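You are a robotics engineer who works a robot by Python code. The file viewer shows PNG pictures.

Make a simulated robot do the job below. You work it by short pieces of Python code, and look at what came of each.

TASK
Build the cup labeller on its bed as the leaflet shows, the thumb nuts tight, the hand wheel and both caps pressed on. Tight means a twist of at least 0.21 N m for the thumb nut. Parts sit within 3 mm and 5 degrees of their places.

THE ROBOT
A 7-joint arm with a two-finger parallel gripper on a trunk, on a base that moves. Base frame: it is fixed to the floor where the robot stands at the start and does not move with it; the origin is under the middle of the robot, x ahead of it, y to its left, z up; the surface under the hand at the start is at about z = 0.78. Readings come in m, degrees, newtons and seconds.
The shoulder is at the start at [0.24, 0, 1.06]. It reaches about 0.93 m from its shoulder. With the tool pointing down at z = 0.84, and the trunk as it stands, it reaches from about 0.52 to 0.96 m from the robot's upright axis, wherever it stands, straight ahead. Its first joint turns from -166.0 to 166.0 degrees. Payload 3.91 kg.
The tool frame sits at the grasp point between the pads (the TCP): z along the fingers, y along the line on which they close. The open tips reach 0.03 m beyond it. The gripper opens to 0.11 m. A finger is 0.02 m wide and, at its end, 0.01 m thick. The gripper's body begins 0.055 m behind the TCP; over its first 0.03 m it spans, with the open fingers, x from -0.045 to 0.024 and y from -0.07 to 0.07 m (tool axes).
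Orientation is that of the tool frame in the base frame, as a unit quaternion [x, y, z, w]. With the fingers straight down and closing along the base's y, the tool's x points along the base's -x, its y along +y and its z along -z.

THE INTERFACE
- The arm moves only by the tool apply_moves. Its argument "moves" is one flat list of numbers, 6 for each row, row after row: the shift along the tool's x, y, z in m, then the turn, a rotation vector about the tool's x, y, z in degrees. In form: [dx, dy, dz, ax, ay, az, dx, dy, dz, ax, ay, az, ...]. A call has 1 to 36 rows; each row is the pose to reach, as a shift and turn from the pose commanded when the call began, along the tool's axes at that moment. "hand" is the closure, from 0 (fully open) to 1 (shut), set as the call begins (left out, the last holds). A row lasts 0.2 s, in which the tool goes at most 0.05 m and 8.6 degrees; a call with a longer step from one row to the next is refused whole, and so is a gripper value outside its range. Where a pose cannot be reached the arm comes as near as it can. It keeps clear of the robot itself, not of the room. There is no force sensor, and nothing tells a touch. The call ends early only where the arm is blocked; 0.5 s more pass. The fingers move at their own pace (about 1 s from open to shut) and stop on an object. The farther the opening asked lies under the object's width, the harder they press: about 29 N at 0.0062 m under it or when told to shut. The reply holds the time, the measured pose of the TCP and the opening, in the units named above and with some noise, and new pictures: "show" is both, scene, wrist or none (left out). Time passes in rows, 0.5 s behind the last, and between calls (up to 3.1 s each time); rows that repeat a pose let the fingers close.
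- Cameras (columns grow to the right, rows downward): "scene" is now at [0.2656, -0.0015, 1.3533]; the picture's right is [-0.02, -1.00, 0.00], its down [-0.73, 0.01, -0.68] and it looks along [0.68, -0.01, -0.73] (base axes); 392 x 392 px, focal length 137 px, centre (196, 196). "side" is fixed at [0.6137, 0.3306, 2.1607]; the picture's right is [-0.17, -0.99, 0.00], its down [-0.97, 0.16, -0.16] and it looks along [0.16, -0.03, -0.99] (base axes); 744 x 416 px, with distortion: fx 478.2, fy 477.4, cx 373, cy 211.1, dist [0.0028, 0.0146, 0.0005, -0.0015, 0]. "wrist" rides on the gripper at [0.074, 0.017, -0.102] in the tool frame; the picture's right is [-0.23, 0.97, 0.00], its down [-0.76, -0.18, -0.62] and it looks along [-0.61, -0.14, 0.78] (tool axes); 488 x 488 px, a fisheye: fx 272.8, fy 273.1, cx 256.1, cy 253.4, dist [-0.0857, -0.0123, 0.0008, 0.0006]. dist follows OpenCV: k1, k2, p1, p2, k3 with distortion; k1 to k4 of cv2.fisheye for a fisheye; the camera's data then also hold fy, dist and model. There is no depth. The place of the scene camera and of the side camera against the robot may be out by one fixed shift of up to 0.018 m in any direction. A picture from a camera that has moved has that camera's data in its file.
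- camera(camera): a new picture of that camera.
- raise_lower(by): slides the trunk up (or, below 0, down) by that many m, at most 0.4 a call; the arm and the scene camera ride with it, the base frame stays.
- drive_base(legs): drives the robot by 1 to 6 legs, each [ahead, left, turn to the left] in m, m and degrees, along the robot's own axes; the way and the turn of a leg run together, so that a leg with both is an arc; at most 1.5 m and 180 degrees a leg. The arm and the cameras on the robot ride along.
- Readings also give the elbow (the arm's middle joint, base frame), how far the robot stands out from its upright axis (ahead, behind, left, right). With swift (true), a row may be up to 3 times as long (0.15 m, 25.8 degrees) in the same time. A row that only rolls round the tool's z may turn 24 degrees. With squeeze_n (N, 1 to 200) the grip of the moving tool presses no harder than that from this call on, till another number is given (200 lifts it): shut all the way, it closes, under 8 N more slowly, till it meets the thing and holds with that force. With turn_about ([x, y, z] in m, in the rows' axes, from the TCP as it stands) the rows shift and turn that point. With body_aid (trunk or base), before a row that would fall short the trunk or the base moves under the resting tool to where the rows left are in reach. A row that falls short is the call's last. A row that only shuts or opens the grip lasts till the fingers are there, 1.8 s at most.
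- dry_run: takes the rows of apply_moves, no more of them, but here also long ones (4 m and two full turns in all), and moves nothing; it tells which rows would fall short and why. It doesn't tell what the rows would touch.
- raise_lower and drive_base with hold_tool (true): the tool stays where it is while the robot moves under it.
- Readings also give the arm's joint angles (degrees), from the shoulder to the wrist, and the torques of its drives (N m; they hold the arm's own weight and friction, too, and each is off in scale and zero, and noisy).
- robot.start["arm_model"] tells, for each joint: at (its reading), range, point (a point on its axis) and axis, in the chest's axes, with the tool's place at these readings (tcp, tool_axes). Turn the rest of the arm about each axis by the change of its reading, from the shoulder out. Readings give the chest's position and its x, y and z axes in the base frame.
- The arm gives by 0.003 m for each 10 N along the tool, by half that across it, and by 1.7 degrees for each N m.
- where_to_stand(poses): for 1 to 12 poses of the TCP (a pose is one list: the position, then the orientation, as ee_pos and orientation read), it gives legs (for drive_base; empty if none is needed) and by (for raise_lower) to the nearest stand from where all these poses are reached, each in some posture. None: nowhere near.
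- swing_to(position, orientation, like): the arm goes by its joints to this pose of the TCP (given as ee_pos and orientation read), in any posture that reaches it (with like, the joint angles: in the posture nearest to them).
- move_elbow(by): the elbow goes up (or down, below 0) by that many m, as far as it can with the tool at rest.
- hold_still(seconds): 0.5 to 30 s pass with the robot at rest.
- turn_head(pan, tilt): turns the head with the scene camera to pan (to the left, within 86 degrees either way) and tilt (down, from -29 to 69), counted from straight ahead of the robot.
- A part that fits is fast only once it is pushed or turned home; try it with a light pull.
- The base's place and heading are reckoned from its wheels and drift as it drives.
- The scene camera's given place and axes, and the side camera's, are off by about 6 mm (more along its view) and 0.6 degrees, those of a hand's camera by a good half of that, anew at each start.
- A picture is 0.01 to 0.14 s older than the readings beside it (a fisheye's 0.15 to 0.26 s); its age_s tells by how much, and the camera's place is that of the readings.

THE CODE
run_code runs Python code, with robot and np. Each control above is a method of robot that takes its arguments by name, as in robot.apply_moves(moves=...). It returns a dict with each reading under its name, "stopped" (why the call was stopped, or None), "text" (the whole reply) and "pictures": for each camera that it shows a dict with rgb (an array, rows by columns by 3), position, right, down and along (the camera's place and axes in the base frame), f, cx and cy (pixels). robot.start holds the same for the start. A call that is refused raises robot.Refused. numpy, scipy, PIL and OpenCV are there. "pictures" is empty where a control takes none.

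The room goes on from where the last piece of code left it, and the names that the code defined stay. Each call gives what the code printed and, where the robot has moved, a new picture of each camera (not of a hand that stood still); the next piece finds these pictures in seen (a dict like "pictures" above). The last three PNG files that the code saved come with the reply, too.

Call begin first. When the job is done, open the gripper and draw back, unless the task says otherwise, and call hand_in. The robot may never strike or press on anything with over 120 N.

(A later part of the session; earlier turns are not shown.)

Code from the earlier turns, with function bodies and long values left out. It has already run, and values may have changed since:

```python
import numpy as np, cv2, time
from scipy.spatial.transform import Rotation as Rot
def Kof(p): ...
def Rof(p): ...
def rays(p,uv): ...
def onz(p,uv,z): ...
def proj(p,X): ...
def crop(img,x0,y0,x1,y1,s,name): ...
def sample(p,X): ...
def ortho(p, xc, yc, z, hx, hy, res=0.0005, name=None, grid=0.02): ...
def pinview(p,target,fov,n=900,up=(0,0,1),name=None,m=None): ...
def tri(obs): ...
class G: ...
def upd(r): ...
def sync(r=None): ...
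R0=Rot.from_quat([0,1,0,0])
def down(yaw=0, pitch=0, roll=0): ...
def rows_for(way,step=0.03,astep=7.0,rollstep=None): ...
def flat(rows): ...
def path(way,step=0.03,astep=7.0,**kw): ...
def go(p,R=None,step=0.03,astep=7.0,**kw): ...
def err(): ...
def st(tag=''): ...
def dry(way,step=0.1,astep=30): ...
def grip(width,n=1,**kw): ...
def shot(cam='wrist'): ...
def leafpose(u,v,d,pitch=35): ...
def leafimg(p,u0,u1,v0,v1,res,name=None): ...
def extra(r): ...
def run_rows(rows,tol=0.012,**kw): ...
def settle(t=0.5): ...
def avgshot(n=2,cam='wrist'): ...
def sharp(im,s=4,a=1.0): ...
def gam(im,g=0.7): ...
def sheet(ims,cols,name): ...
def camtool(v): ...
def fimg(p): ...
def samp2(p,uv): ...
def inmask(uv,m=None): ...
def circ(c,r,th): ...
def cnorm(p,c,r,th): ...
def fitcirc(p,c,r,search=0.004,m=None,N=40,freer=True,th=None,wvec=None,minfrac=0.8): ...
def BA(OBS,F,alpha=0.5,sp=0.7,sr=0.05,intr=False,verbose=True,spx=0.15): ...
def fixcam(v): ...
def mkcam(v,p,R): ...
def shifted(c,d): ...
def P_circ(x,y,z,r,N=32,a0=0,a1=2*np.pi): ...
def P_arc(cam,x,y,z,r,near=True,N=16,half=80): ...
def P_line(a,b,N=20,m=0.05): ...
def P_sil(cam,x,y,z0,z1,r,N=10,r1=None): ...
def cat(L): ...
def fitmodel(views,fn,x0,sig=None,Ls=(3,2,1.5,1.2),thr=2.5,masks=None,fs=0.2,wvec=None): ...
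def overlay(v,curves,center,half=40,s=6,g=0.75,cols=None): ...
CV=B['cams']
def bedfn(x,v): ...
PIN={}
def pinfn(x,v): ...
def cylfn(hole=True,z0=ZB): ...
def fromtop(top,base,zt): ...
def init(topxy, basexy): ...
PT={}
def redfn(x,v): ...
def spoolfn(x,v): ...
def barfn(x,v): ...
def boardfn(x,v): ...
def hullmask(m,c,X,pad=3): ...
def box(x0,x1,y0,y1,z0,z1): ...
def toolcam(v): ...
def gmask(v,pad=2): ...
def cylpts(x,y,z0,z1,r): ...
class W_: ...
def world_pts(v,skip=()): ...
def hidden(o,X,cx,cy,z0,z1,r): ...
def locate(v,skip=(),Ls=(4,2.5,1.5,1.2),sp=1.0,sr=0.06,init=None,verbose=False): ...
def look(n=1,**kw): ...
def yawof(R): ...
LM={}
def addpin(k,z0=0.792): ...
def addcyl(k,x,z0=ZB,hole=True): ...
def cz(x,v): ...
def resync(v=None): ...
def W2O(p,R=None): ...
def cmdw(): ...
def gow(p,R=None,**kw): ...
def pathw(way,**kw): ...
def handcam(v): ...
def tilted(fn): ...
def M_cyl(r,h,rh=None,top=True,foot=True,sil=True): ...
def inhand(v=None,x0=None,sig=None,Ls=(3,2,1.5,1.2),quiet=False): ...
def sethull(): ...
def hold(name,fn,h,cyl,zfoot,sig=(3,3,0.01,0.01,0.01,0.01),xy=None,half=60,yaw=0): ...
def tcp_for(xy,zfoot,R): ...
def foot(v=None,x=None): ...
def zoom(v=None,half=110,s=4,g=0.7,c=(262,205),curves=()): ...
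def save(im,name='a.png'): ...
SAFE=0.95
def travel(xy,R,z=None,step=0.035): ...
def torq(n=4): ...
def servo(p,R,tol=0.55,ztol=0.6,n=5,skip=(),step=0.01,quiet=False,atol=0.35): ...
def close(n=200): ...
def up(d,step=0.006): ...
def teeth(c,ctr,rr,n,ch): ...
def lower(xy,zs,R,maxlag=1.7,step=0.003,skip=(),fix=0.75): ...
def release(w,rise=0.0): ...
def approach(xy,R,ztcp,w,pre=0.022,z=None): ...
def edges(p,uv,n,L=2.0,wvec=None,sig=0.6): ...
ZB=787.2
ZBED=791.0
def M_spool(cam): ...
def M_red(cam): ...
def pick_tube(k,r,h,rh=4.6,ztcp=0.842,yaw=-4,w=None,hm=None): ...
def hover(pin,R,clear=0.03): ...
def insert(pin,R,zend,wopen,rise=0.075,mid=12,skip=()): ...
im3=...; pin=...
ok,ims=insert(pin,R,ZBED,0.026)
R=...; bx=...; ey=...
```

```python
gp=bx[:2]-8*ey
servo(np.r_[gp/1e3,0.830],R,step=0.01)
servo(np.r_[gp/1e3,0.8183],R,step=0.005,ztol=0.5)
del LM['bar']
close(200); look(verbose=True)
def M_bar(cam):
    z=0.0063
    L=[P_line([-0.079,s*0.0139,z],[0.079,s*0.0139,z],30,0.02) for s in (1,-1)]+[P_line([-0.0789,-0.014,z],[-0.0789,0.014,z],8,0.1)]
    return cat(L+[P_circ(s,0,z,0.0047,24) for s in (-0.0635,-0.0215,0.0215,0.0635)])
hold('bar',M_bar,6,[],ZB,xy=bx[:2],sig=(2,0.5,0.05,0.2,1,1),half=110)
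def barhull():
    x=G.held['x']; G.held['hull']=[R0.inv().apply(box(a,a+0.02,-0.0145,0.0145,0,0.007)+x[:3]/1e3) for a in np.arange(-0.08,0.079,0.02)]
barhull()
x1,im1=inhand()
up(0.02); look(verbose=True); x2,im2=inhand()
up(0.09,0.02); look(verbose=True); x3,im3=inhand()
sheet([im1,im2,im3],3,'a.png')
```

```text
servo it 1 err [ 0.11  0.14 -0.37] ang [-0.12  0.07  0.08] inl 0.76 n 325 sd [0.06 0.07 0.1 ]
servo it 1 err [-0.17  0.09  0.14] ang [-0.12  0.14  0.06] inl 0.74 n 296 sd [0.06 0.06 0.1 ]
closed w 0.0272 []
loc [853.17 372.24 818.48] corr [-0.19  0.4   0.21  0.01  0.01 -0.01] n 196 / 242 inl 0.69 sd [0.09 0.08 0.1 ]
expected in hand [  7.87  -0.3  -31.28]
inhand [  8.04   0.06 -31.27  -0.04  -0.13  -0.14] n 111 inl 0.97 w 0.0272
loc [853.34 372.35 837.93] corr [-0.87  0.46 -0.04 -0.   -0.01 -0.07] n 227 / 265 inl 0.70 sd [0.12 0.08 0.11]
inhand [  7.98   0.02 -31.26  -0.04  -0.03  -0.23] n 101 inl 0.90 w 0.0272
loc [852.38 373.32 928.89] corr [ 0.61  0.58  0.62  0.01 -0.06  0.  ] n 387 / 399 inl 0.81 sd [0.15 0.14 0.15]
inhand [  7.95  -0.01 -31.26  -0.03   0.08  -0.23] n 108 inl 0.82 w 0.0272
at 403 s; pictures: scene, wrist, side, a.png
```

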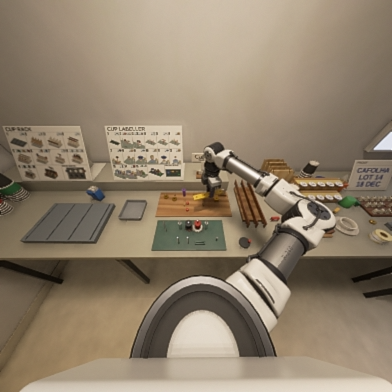

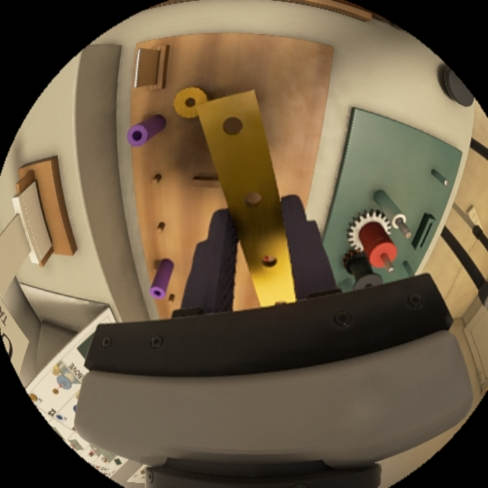

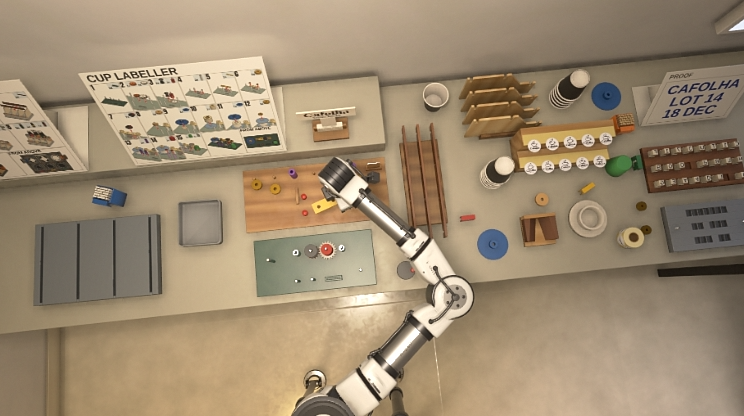

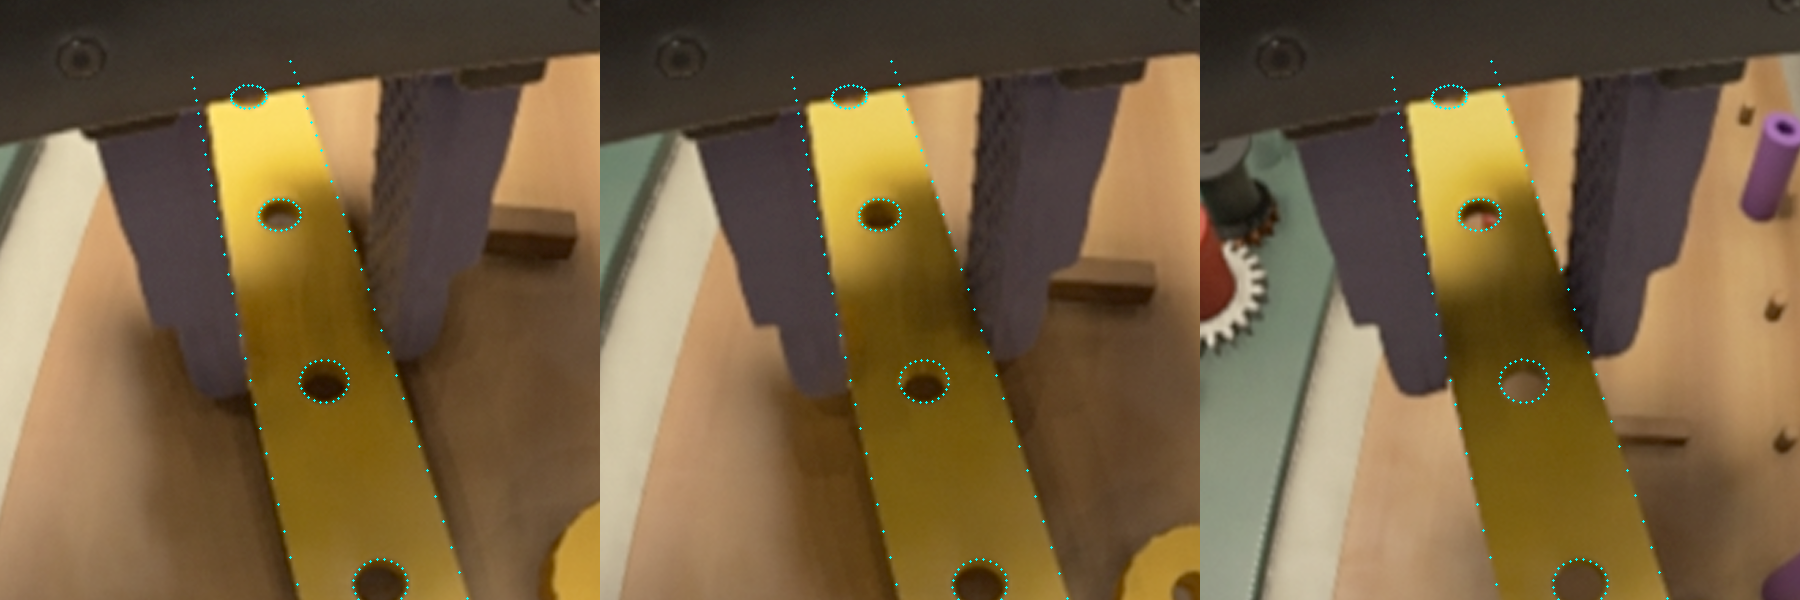

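```python
G.held['x']=np.array([7.98,0,-31.27,0,0,-0.22]); barhull()
R=down(86.18); mid=(PIN['p1'][:2]+PIN['p4'][:2])/2
vs=[]
for xy in ((0.775,0.45),(0.68,0.45)):
    travel(xy,R,z=0.935); vs.append(look(verbose=True))
def redfn2(x,v):
    cx,cy,zt,za=np.array(x)/1e3; cam=v['position']
    return cat([P_circ(cx,cy,zt,0.016,28),P_sil(cam,cx,cy,zt+0.002,za-0.002,0.004,8),P_circ(cx,cy,za,0.0026,12)])
x,info=fitmodel(vs,redfn2,np.r_[PIN['p3'][:2],841,863]); print('red',x.round(2),PIN['p3'][:2],info['inl']); RED=x
ims=[overlay(v,[redfn2(x,v)],np.r_[x[:2],845]/1e3,half=50,s=6) for v in vs]
t=tcp_for(mid,864.3+3,R); travel(t[:2],R,z=0.935)
servo(t+[0,0,0.012],R,step=0.01,tol=0.8,ztol=1,atol=0.28)
v=servo(t,R,step=0.005,atol=0.28,n=8)
def barholes(v):
    Rh=v['R']*R0.inv(); x=G.held['x']; Rp=Rot.from_euler('z',x[5],degrees=True)
    return np.array([v['tcp']*1e3+Rh.apply(x[:3]+Rp.apply([s,0,0])) for s in (63.5,21.5,-21.5,-63.5)])
tg=np.array([PIN['p1'][:2],PIN['p2'][:2],RED[:2],PIN['p4'][:2]])
print((barholes(v)[:,:2]-tg).round(2),barholes(v)[:,2])
ims.append(zoom(half=120,s=2.5,c=(262,195)))
sheet(ims,3,'a.png')
```

```text
loc [775.15 449.43 936.14] corr [-0.08  0.28  0.43 -0.04 -0.08  0.02] n 609 / 642 inl 0.81 sd [0.13 0.14 0.13]
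loc [679.39 448.75 935.31] corr [-0.79 -0.58  0.68 -0.03 -0.01  0.05] n 550 / 599 inl 0.86 sd [0.16 0.17 0.21]
red [724.75 445.2  840.4  863.72] [724.572  445.8442] 0.6413043478260869
servo it 1 err [-0.49 -0.33 -0.21] ang [ 0.09 -0.01 -0.21] inl 0.81 n 560 sd [0.12 0.13 0.14]
servo it 0 err [ 0.42 -0.41 -0.38] ang [ 0.09  0.01 -0.19] inl 0.80 n 515 sd [0.12 0.12 0.13]
[[ 0.66 -0.36]
 [ 0.51 -0.32]
 [ 0.17  0.28]
 [ 0.24 -0.36]] [867.0269 866.9621 866.8957 866.8308]
at 411 s; pictures: scene, wrist, side, a.png
```

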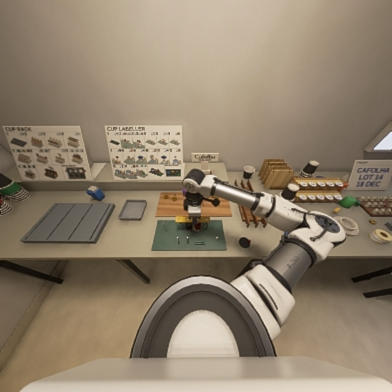

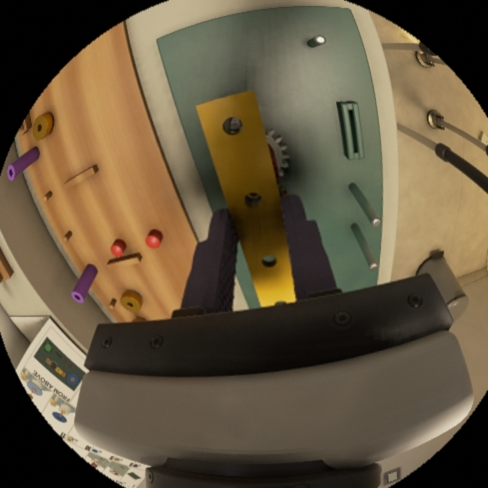

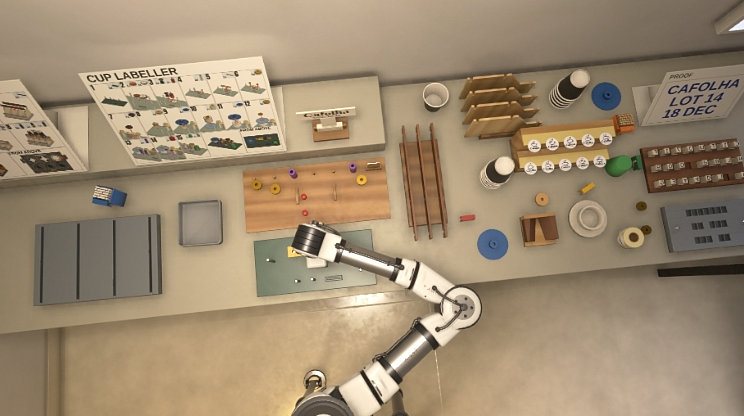

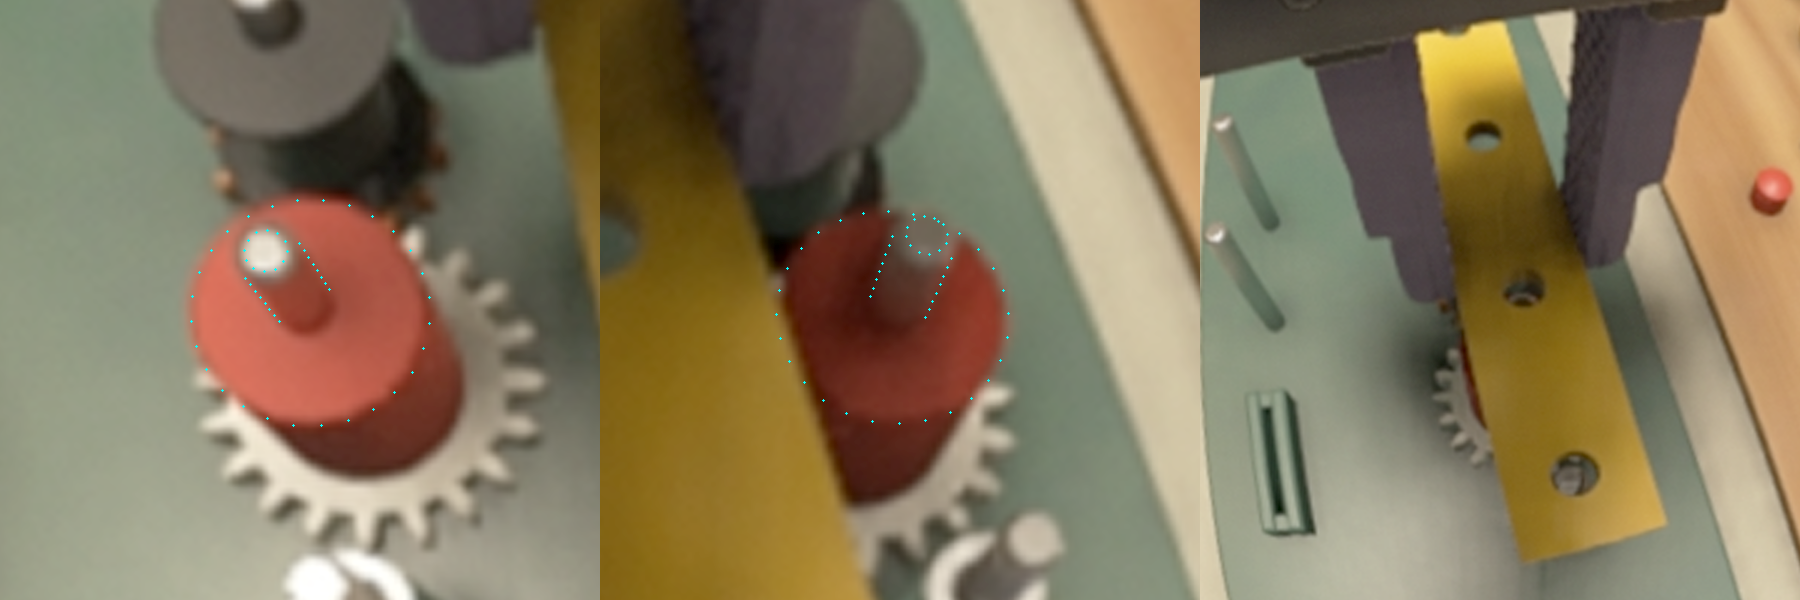

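```python
ok=True
for z in (864.3,862.3,860,857,853,850,847,844.5,843):
    ok=lower(mid,[z],R); x,im=inhand()
    if not ok or abs(x[4])>1.2: ok=False; break
print(ok)
sheet([im,zoom(half=120,s=2.5,c=(262,195))],2,'a.png')
```

```text
foot z 864.3 err [ 0.24 -0.39 -0.13] ang [ 0.06 -0.04 -0.19] w 0.0272 tq [ 0.26 12.95  8.38  0.61  0.05 -0.02 -0.09] inl 0.80
inhand [  8.07  -0.05 -31.26  -0.02  -0.35  -0.13] n 108 inl 0.85 w 0.0272
foot z 862.3 err [ 0.31 -0.37 -0.33] ang [ 0.06 -0.01 -0.21] w 0.0272 tq [-0.31 13.07  8.71  0.65  0.   -0.05 -0.08] inl 0.79
inhand [  8.05  -0.03 -31.26  -0.02  -0.29  -0.16] n 109 inl 0.87 w 0.0272
foot z 860.0 err [-0.66 -0.31 -0.23] ang [ 0.06 -0.   -0.2 ] w 0.0272 tq [ 0.72 12.96  8.4   0.76 -0.02 -0.02 -0.09] inl 0.83
inhand [  7.95  -0.03 -31.26  -0.02   0.08  -0.21] n 110 inl 0.90 w 0.0272
foot z 857.0 err [ 0.49 -0.35 -0.44] ang [ 0.03  0.   -0.21] w 0.0272 tq [ 0.5  13.39  8.19  0.9  -0.01 -0.05 -0.1 ] inl 0.83
inhand [  7.77   0.09 -30.64  -0.     0.62  -0.3 ] n 97 inl 0.95 w 0.0272
foot z 853.0 err [ 0.08 -0.41  0.1 ] ang [ 0.07  0.01 -0.19] w 0.0272 tq [ 0.19 12.76  8.14  0.69  0.02 -0.02 -0.1 ] inl 0.80
inhand [  8.02  -0.01 -31.26  -0.03  -0.38  -0.15] n 98 inl 0.79 w 0.0272
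foot z 850.0 err [ 0.09 -0.41  0.85] ang [ 0.08  0.01 -0.2 ] w 0.0272 tq [ 0.49 12.4   8.61  0.48 -0.05 -0.05 -0.08] inl 0.81
inhand [  8.    -0.   -31.26  -0.03  -0.32  -0.13] n 96 inl 0.82 w 0.0272
foot z 847.0 err [ 0.03 -0.39  0.52] ang [ 0.04 -0.04 -0.21] w 0.0272 tq [ 0.27 12.29  8.28  0.96 -0.12  0.04 -0.11] inl 0.79
inhand [  7.98  -0.01 -31.27  -0.02  -0.34  -0.12] n 93 inl 0.73 w 0.0272
foot z 844.5 err [ 0.2  -0.41 -0.06] ang [ 0.06  0.   -0.19] w 0.0272 tq [ 0.49 12.94  8.4   0.82 -0.02 -0.06 -0.05] inl 0.82
inhand [  7.79   0.02 -31.27  -0.01   0.57  -0.28] n 92 inl 0.73 w 0.0272
foot z 843.0 err [ 0.17 -0.4   0.28] ang [ 0.06  0.01 -0.21] w 0.0272 tq [ 0.19 12.54  8.2   1.03  0.01 -0.05 -0.07] inl 0.80
inhand [  7.96   0.05 -31.27  -0.01  -0.06  -0.1 ] n 95 inl 0.72 w 0.0272
True
at 420 s; pictures: scene, wrist, side, a.png
```

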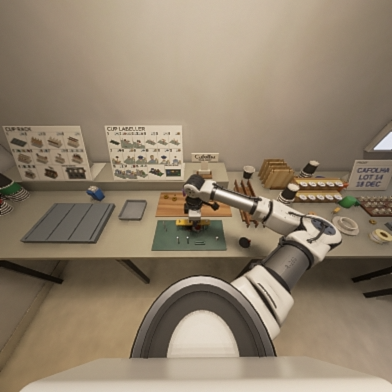

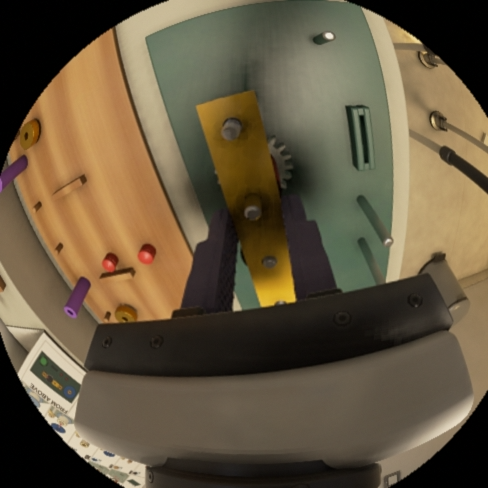

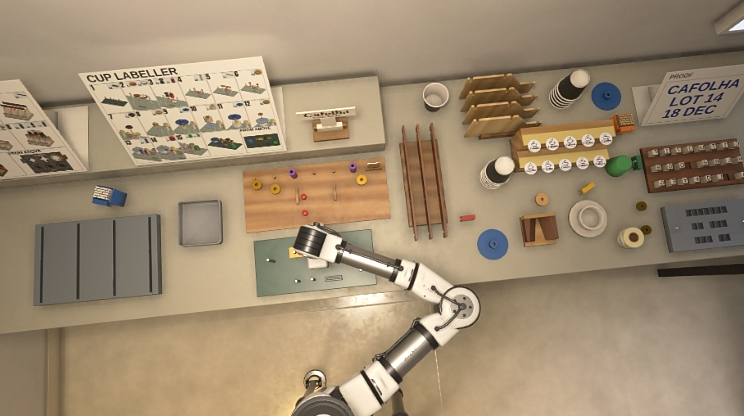

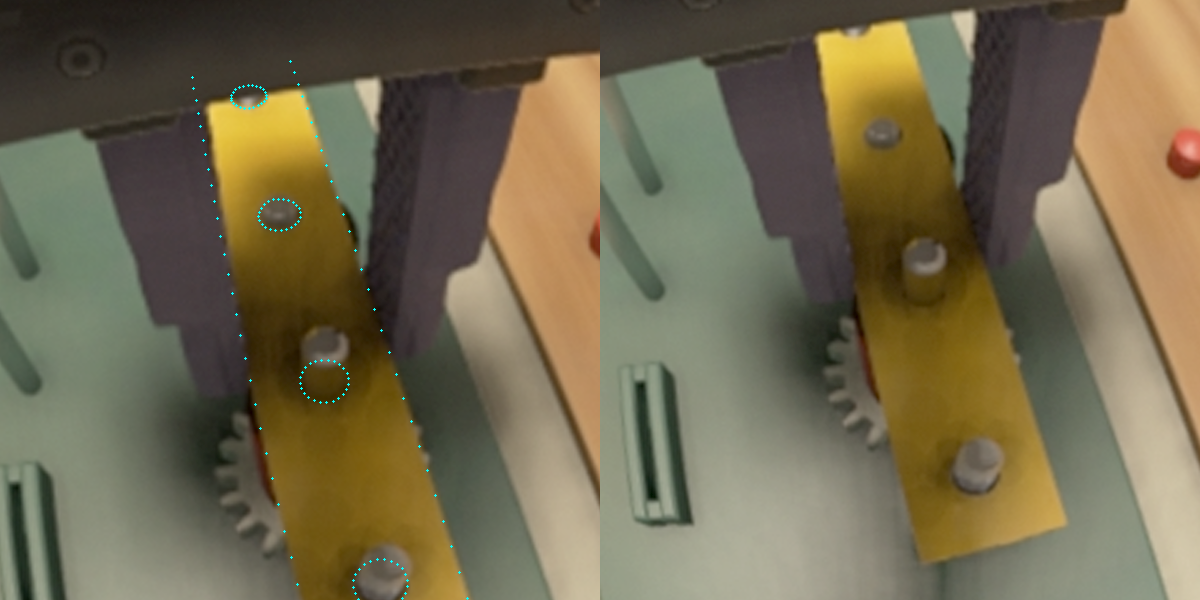

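```python
release(0.038); up(0.05,0.01)
vs=[look(verbose=True)]
travel((0.735,0.47),down(-4),z=0.93); vs.append(look(verbose=True))
x0=np.r_[mid,-4.04,78.9,13.9,849,63.5,21.5,-21.5,-63.5,4.7]
def barfn2(x,v):
    X,T=barfn(np.r_[x[:3],78.9,13.9,x[3],x0[6:]],v); return X[:64],T[:64]
x,info=fitmodel(vs,barfn2,np.r_[mid,-4.04,849]); print('bar',x.round(2),mid,info['inl']); BAR=x
ims=[overlay(v,[barfn2(x,v)],np.r_[x[:2],845]/1e3,half=110,s=2.7) for v in vs]
LM['bar']=dict(fn=lambda v,x=x:barfn2(x,v),cyl=[((mid[0]+s*np.sin(np.radians(4.04)))/1e3,(mid[1]+s)/1e3,0.842,0.8495,0.017) for s in np.linspace(-68,68,9)])
for k in ('pin_p1','pin_p2','pin_p4'): LM[k]['fn']=None
def pick_nut(k,yaw):
    x=PT[k]; R=down(yaw)
    approach(x[:2],R,0.8198,0.041,pre=0.034)
    del LM[k]
    close(200); look(verbose=True)
    hold(k,M_cyl(15,13.8,4.6,sil=False,foot=False),14,[(0,14,15.5)],ZB,xy=x[:2],sig=(1,0.3,0.03,0.3,1.0,0.01),half=45)
    x1,im1=inhand()
    up(0.02); up(0.06,0.02); look(verbose=True); x2,im2=inhand()
    return [im1,im2]
ims+=pick_nut('nut2',-4)
sheet(ims,2,'a.png')
```

```text
loc [724.41 460.13 925.23] corr [-0.64  0.01 -0.33 -0.01  0.01  0.  ] n 714 / 735 inl 0.79 sd [0.11 0.13 0.14]
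loc [735.19 469.96 930.06] corr [-0.01  0.61  0.7   0.05 -0.   -0.02] n 395 / 424 inl 0.81 sd [0.14 0.14 0.14]
bar [726.07 467.06  -3.95 848.45] [726.0593 467.2768] 0.952755905511811
servo it 1 err [-0.33 -0.86 -0.  ] ang [-0.21  0.06  0.12] inl 0.78 n 429 sd [0.11 0.09 0.12]
servo it 2 err [ 0.32  0.1  -0.  ] ang [-0.2   0.08  0.14] inl 0.74 n 392 sd [0.09 0.08 0.1 ]
closed w 0.0289 []
loc [927.88 567.16 819.88] corr [-0.41 -0.51  0.38  0.02  0.04  0.02] n 356 / 385 inl 0.76 sd [0.09 0.09 0.1 ]
expected in hand [ -0.35   0.05 -32.68]
inhand [ -0.68  -0.01 -32.68   0.02   2.68   0.  ] n 48 inl 0.50 w 0.0289
loc [927.26 567.71 899.57] corr [-0.56 -0.89 -0.04 -0.04 -0.    0.01] n 406 / 481 inl 0.81 sd [0.16 0.12 0.16]
inhand [ -0.48  -0.04 -32.68   0.03   2.15  -0.  ] n 47 inl 0.66 w 0.0289
at 441 s; pictures: scene, wrist, side, a.png
```

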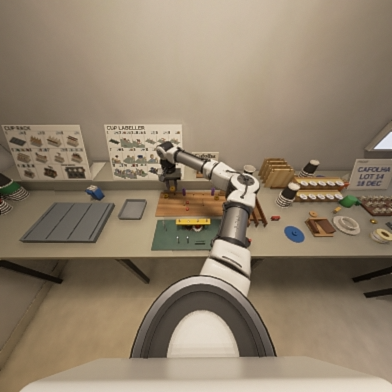

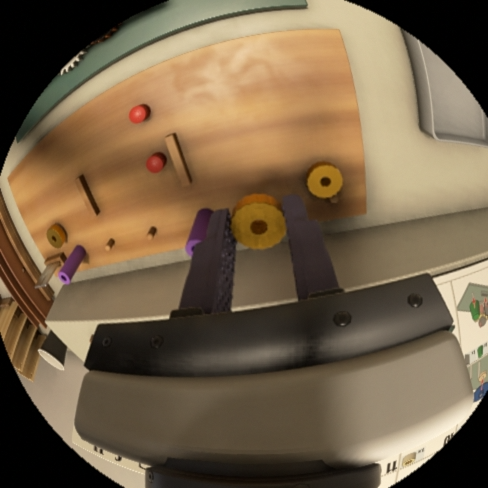

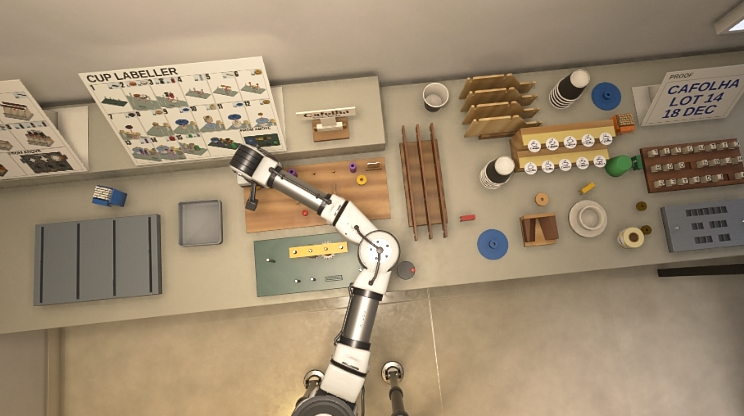

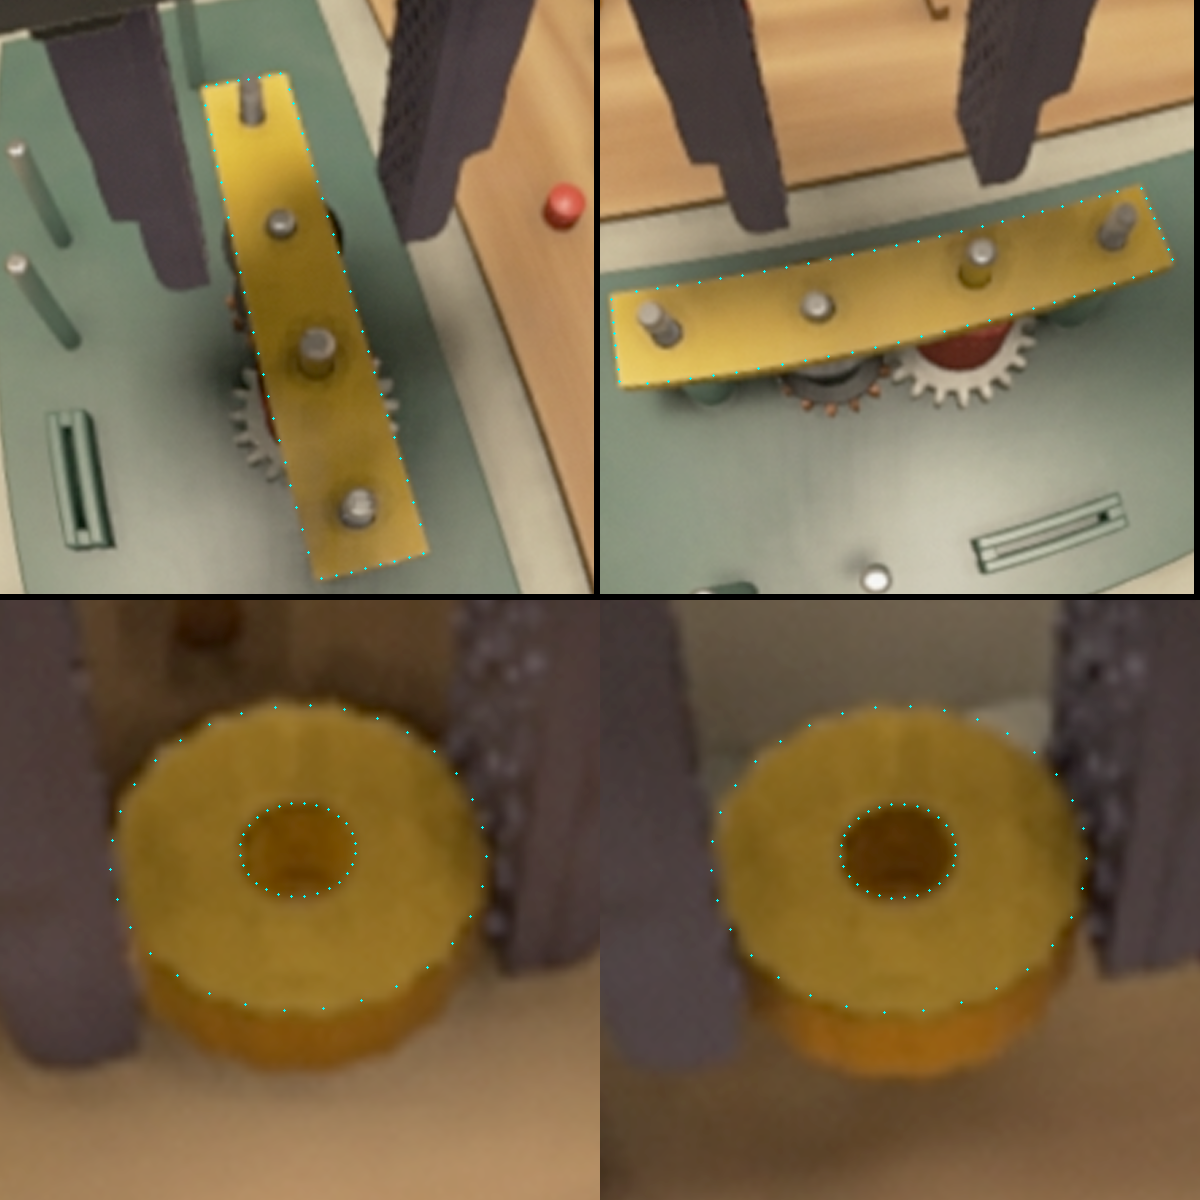

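```python
lib11 = r'''
def curyaw():
    y=yawof(cmdw()[1]); j=G.q[6]
    g=70-j   # rough yaw from the last joint
    return y+360*np.round((g-y)/360)
def spin(yaw,p=None,dyaw=20):
    """turn about the vertical to an unwrapped yaw, moving to p on the way"""
    y0=curyaw(); p0=cmdw()[0]; p=p0 if p is None else np.asarray(p,float)
    n=max(1,int(np.ceil(abs(yaw-y0)/7)),int(np.ceil(np.linalg.norm(p-p0)/0.03)))
    return run_rows([W2O(p0+(p-p0)*i/n,down(y0+(yaw-y0)*i/n)) for i in range(1,n+1)])
'''
open('lib11.py','w').write(lib11); exec(lib11)
G.held['x']=np.array([-0.15,0,-32.68,0,0,0]); G.held['sig']=np.array((1,0.3,0.03,0.1,0.1,0.01))
pin=PIN['p1']; up(0.04,0.02)
spin(226,[pin[0]/1e3,pin[1]/1e3,0.94]); R=down(226); print(G.q,G.r['text'].split('\n')[7])
t=tcp_for(pin[:2],pin[2]+3,R)
servo(t+[0,0,0.015],R,step=0.01,tol=1,ztol=1); servo(t,R,step=0.005); x,im=inhand()
print('free torque',torq())
ok=lower(pin[:2],[864.4,862.5,861,859.5,858,856.5,855,853.5,852,850.5],R,maxlag=1.5)
x,im2=inhand(); print('foot',foot())
sheet([im,im2,zoom(half=100,s=3)],3,'a.png')
```

```text
[  49.3   81.6  -79.   126.5   89.7 -104.  -153.7] joints allow a turn about the tool's z of: [330.0, -10.0]
servo it 1 err [0.59 0.43 0.07] ang [-0.11  0.16 -0.01] inl 0.84 n 364 sd [0.15 0.13 0.14]
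servo it 0 err [0.48 0.46 0.55] ang [-0.14  0.08 -0.  ] inl 0.85 n 314 sd [0.14 0.12 0.15]
inhand [ -0.57   0.15 -32.68  -0.    -0.     0.  ] n 41 inl 0.61 w 0.0289
free torque [ 0.46   12.695   8.475   0.49   -0.0125 -0.0225 -0.0475]
foot z 864.4 err [1.3  1.31 0.89] ang [-0.12  0.11 -0.02] w 0.0289 tq [ 0.44 13.56  8.57  0.63 -0.06 -0.02 -0.05] inl 0.89
foot z 862.5 err [ 0.19 -0.7   0.61] ang [-0.07  0.12 -0.02] w 0.0289 tq [ 0.21 13.19  8.27  0.19 -0.1  -0.03 -0.07] inl 0.87
foot z 861.0 err [-0.09 -0.47  0.33] ang [-0.15  0.03  0.02] w 0.0289 tq [ 0.79 12.94  8.52  0.28 -0.08 -0.03 -0.03] inl 0.82
foot z 859.5 err [ 0.1  -0.61 -0.4 ] ang [-0.09  0.09 -0.02] w 0.0289 tq [ 0.46 12.89  8.85  0.99 -0.02  0.   -0.02] inl 0.91
foot z 858.0 err [ 0.12 -0.48 -0.03] ang [-0.16  0.09 -0.02] w 0.0289 tq [ 0.18 12.38  8.47  0.76 -0.03 -0.06 -0.12] inl 0.87
foot z 856.5 err [ 0.2  -0.62 -0.74] ang [-0.06  0.12 -0.03] w 0.0289 tq [ 0.19 12.92  8.47  0.83 -0.05 -0.09 -0.03] inl 0.84
foot z 855.0 err [ 0.07 -0.4  -0.46] ang [-0.14  0.1   0.01] w 0.0289 tq [ 0.55 13.    8.47  0.3  -0.03  0.   -0.07] inl 0.84
foot z 853.5 err [-0.18 -0.34 -0.41] ang [-0.01  0.18  0.02] w 0.0288 tq [ 1.64 13.22  8.43 -0.06 -0.37 -0.56 -0.03] inl 0.88
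foot z 852.0 err [-0.2  -0.35  1.06] ang [ 0.    0.12 -0.01] w 0.0288 tq [ 1.28 12.86  5.86  0.31 -0.31 -0.58 -0.08] inl 0.85
foot z 850.5 err [-0.22 -0.36  2.57] ang [-0.    0.07 -0.04] w 0.0288 tq [ 1.84 12.28  5.68  0.32 -0.34 -0.5  -0.12] inl 0.85
LAG
inhand [ -0.68   0.11 -32.68  -0.    -0.     0.  ] n 45 inl 0.56 w 0.0288
foot [730.271  530.2431 853.0698]
at 465 s; pictures: scene, wrist, side, a.png
```

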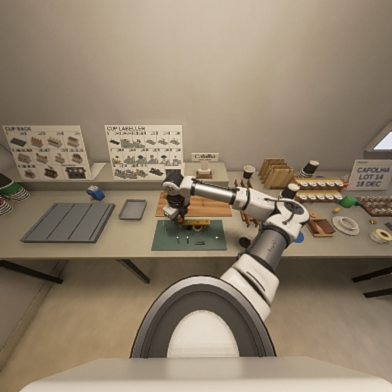

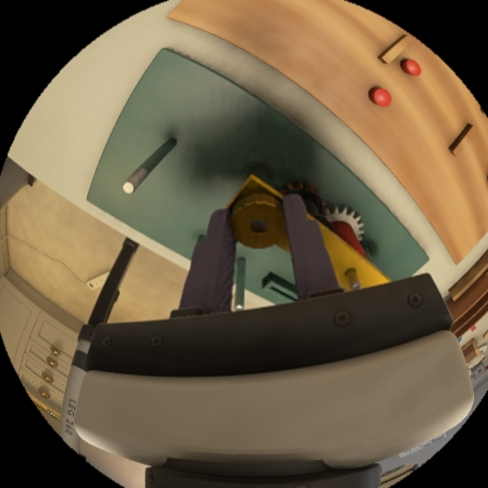

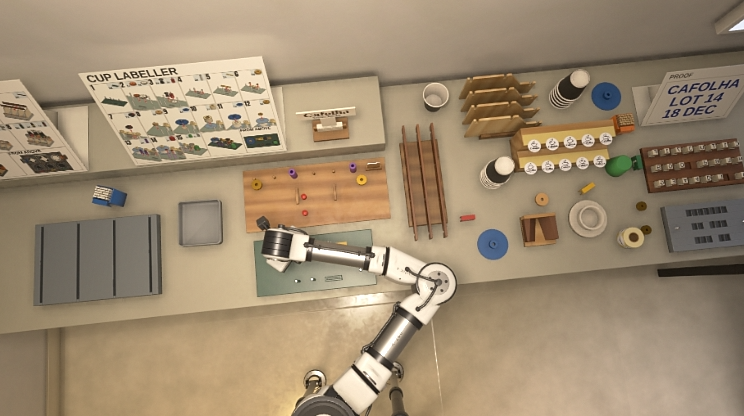

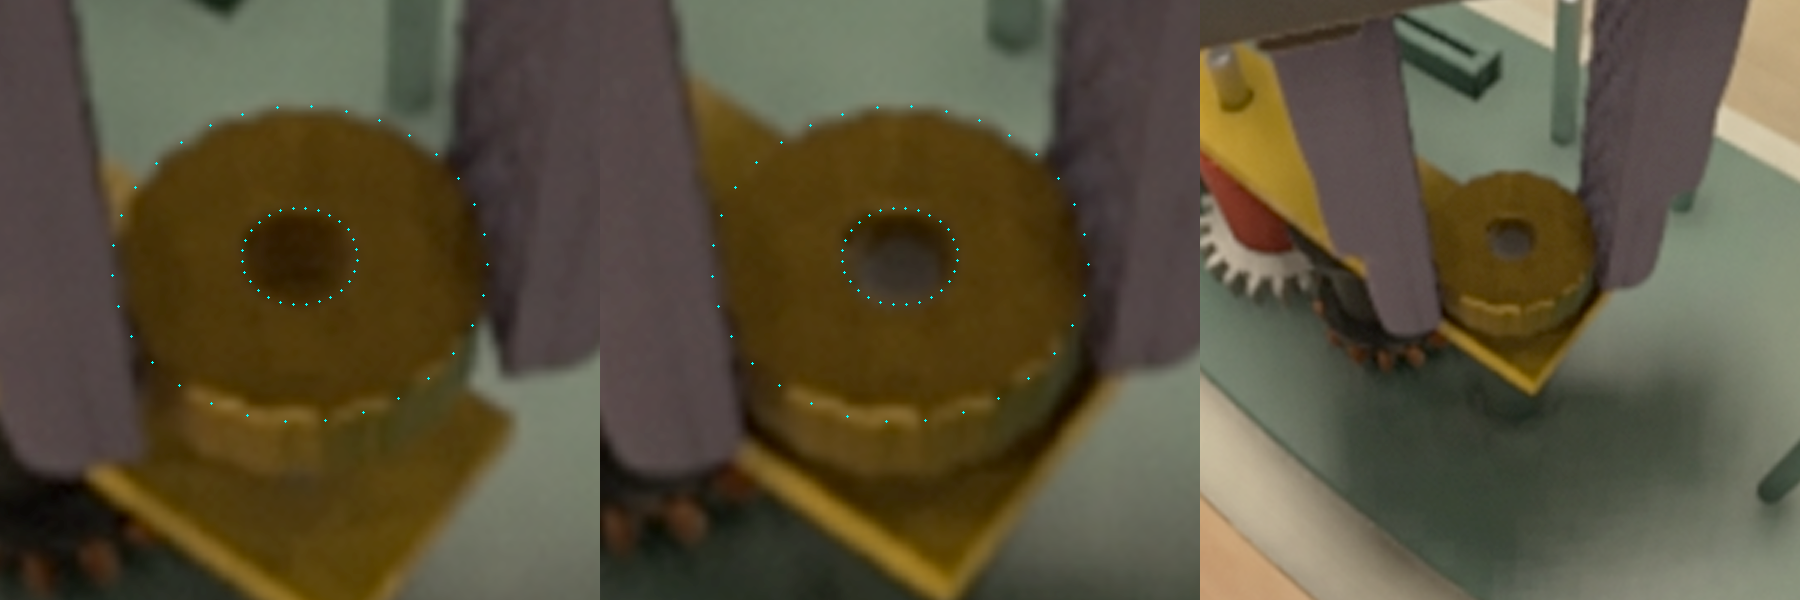

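```python
def screw(pin,yaws,push=1.2,tmax=0.33,n=3,skip=()):
    out=[]
    for y in yaws:
        R=down(y); zf=foot()[2]-push
        spin(y,tcp_for(pin[:2],zf,R)); v=look(skip=skip); T=torq(n); f=foot()
        e=f-np.r_[pin[:2],zf]
        print('yaw',y,'meas %.1f'%yawof(v['R']),'foot z %.2f'%f[2],'err',e.round(2),'tq',T.round(2),'w',G.w,'j7',G.q[6],'inl %.2f'%v['fit']['inl'])
        out.append(overlay(handcam(v),[],[0,0,-0.022],half=40,s=4,g=0.6))
        if abs(T[6]+0.04)>tmax: print('twist reached'); break
    return out
ims=screw(pin,[206,186,166,146,116,86,56,26])
sheet(ims,4,'a.png')
```

```text
yaw 206 meas -154.1 foot z 852.95 err [-0.36 -0.24  1.08] tq [ 1.57 13.54  8.01 -0.61 -0.73 -0.34 -0.05] w 0.0288 j7 -134.5 inl 0.79
yaw 186 meas -174.0 foot z 852.82 err [-0.45 -0.06  1.07] tq [ 2.12 13.32  7.77 -0.91 -0.7  -0.55 -0.04] w 0.0288 j7 -114.6 inl 0.80
yaw 166 meas 166.0 foot z 852.65 err [-0.53  0.18  1.03] tq [ 1.72 12.86  7.35  0.12 -0.12 -0.64 -0.08] w 0.0288 j7 -94.5 inl 0.81
yaw 146 meas 145.9 foot z 852.68 err [-0.25  0.23  1.23] tq [ 1.59 12.89  7.13  0.38 -0.15 -0.7  -0.03] w 0.0288 j7 -74.3 inl 0.87
yaw 116 meas 115.8 foot z 852.50 err [-0.06  0.37  1.02] tq [ 1.61 12.18  6.22  1.21  0.28 -0.83 -0.01] w 0.0288 j7 -44.4 inl 0.84
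yaw 86 meas 85.9 foot z 852.42 err [0.21 0.43 1.12] tq [ 1.91 13.05  7.19  0.14 -0.22 -0.73 -0.  ] w 0.0288 j7 -14.5 inl 0.86
yaw 56 meas 56.0 foot z 852.42 err [0.42 0.27 1.2 ] tq [ 1.49 12.85  6.76  1.23  0.32 -0.84 -0.06] w 0.0288 j7 15.2 inl 0.91
yaw 26 meas 26.2 foot z 852.30 err [0.37 0.02 1.07] tq [ 1.34 12.94  6.62  0.73  0.4  -0.88 -0.04] w 0.0288 j7 45.3 inl 0.91
at 491 s; pictures: scene, wrist, side, a.png
```

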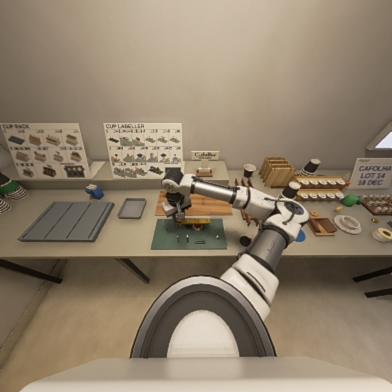

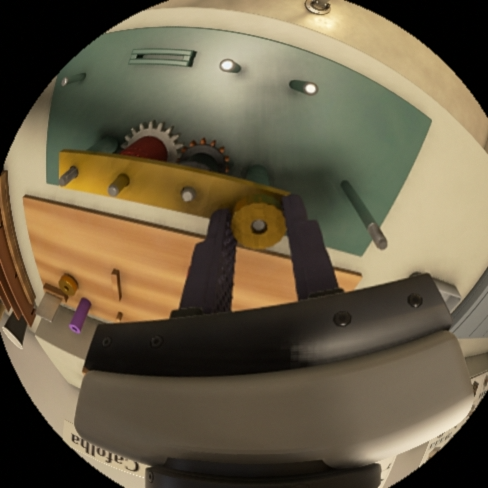

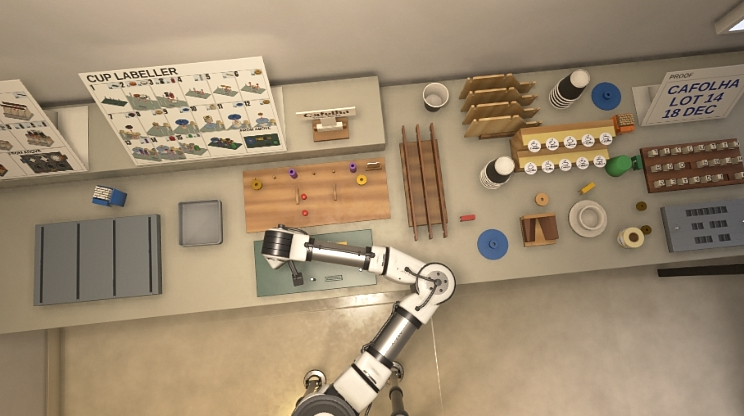

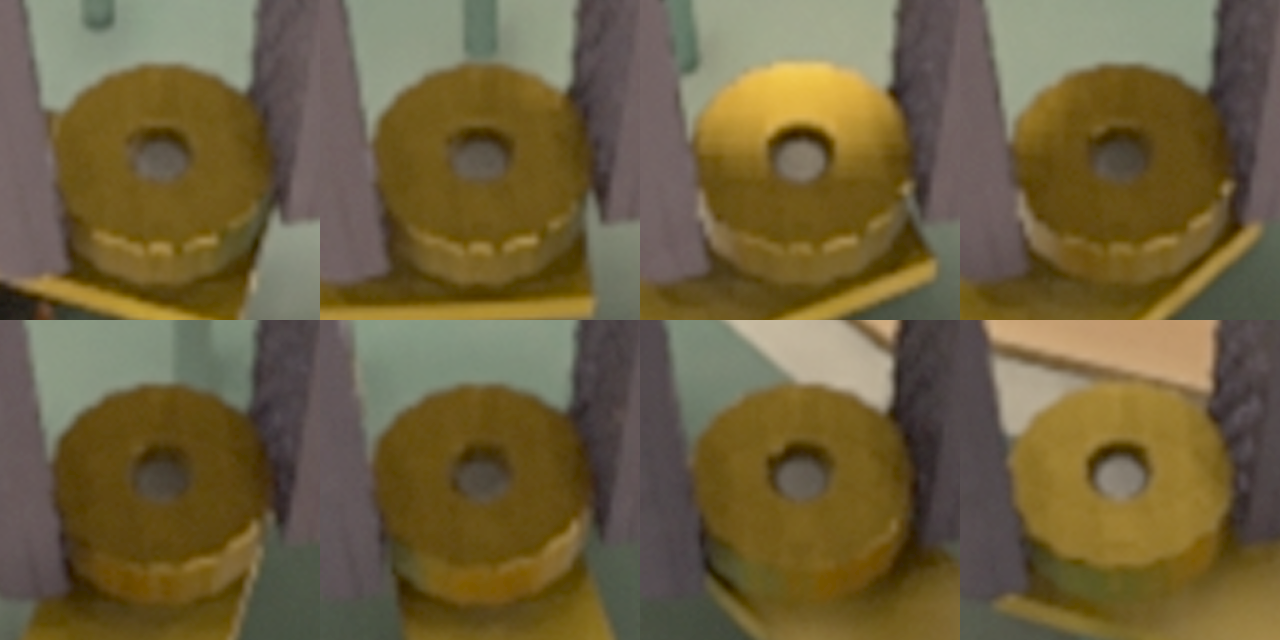

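```python
def screw(pin,yaws,push=0.9,tmax=0.33,n=3,skip=(),pitch=1.25,zmin=-1):
    out=[]; hit=False
    for y in yaws:
        R=down(y); zf=foot()[2]-push-pitch*abs(curyaw()-y)/360
        spin(y,tcp_for(pin[:2],zf,R)); v=look(skip=skip); T=torq(n); f=foot()
        e=f-np.r_[pin[:2],zf]
        print('yaw',y,'meas %.1f'%yawof(v['R']),'foot z %.2f'%f[2],'err',e.round(2),'tq',T.round(2),'w',G.w,'j7',G.q[6],'inl %.2f'%v['fit']['inl'])
        out.append(overlay(handcam(v),[],[0,0,-0.022],half=40,s=4,g=0.6))
        if abs(T[6]+0.04)>tmax: print('twist reached'); hit=True; break
        if f[2]<zmin: print('near the seat'); hit=True; break
    return out,hit
def regrip(pin,yaw=226,w=0.040):
    zf=foot()[2]; H=G.held
    grip(w); settle(); H['x'][:3]=[0,0,-32.7]
    R=down(yaw); t=tcp_for(pin[:2],zf,R)
    look(); resync(); spin(yaw,t); servo(t,R,n=3)
    close(200); v=look(); H['x'][2]=zf-v['tcp'][2]*1e3; sethull(); x,im=inhand(); print('foot',foot().round(2)); return im
ims,hit=screw(pin,[-34,-94],tmax=0.15)
if not hit:
    ims.append(cv2.resize(regrip(pin),(320,320)))
    i2,hit=screw(pin,[166,106,46,-24,-94],tmax=0.15,zmin=849.3); ims+=i2
sheet(ims,4,'a.png')
```

```text
yaw -34 meas -34.3 foot z 851.98 err [ 0.38 -0.21  0.79] tq [ 0.13 12.22  6.89  1.58  0.57 -0.12  0.  ] w 0.0288 j7 105.6 inl 0.86
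yaw -94 meas -94.4 foot z 851.71 err [-0.02 -0.44  0.84] tq [ 0.63 12.33  6.86  0.61 -0.05 -0.19  0.02] w 0.0287 j7 165.6 inl 0.79
servo it 0 err [ 0.3  -0.28 -0.54] ang [-0.12 -0.06 -0.1 ] inl 0.85 n 305 sd [0.13 0.11 0.14]
closed w 0.0283 []
inhand [  1.2   -0.08 -32.18   0.    -0.     0.  ] n 26 inl 0.62 w 0.0283
foot [730.57 530.6  851.71]
yaw 166 meas 165.8 foot z 851.26 err [0.02 0.11 0.65] tq [-0.64 12.05  7.78  0.62  0.09  0.58 -0.01] w 0.0283 j7 -94.1 inl 0.82
yaw 106 meas 105.8 foot z 851.06 err [ 0.16 -0.17  0.91] tq [ 0.29 11.79  6.56 -0.01  0.02  0.02 -0.03] w 0.0283 j7 -34.1 inl 0.83
yaw 46 meas 45.9 foot z 851.02 err [ 0.06 -0.13  1.07] tq [ 0.03 11.89  6.32  0.53  0.05  0.09 -0.06] w 0.0283 j7 25.9 inl 0.90
yaw -24 meas -24.4 foot z 850.80 err [0.   0.03 0.92] tq [ 0.17 12.09  7.04 -0.79 -0.6   0.3  -0.06] w 0.0283 j7 96.0 inl 0.87
yaw -94 meas -94.2 foot z 850.41 err [-0.01  0.    0.75] tq [ 0.32 11.72  6.29  0.5  -0.03  0.06 -0.06] w 0.0283 j7 165.7 inl 0.77
at 535 s; pictures: scene, wrist, side, a.png
```

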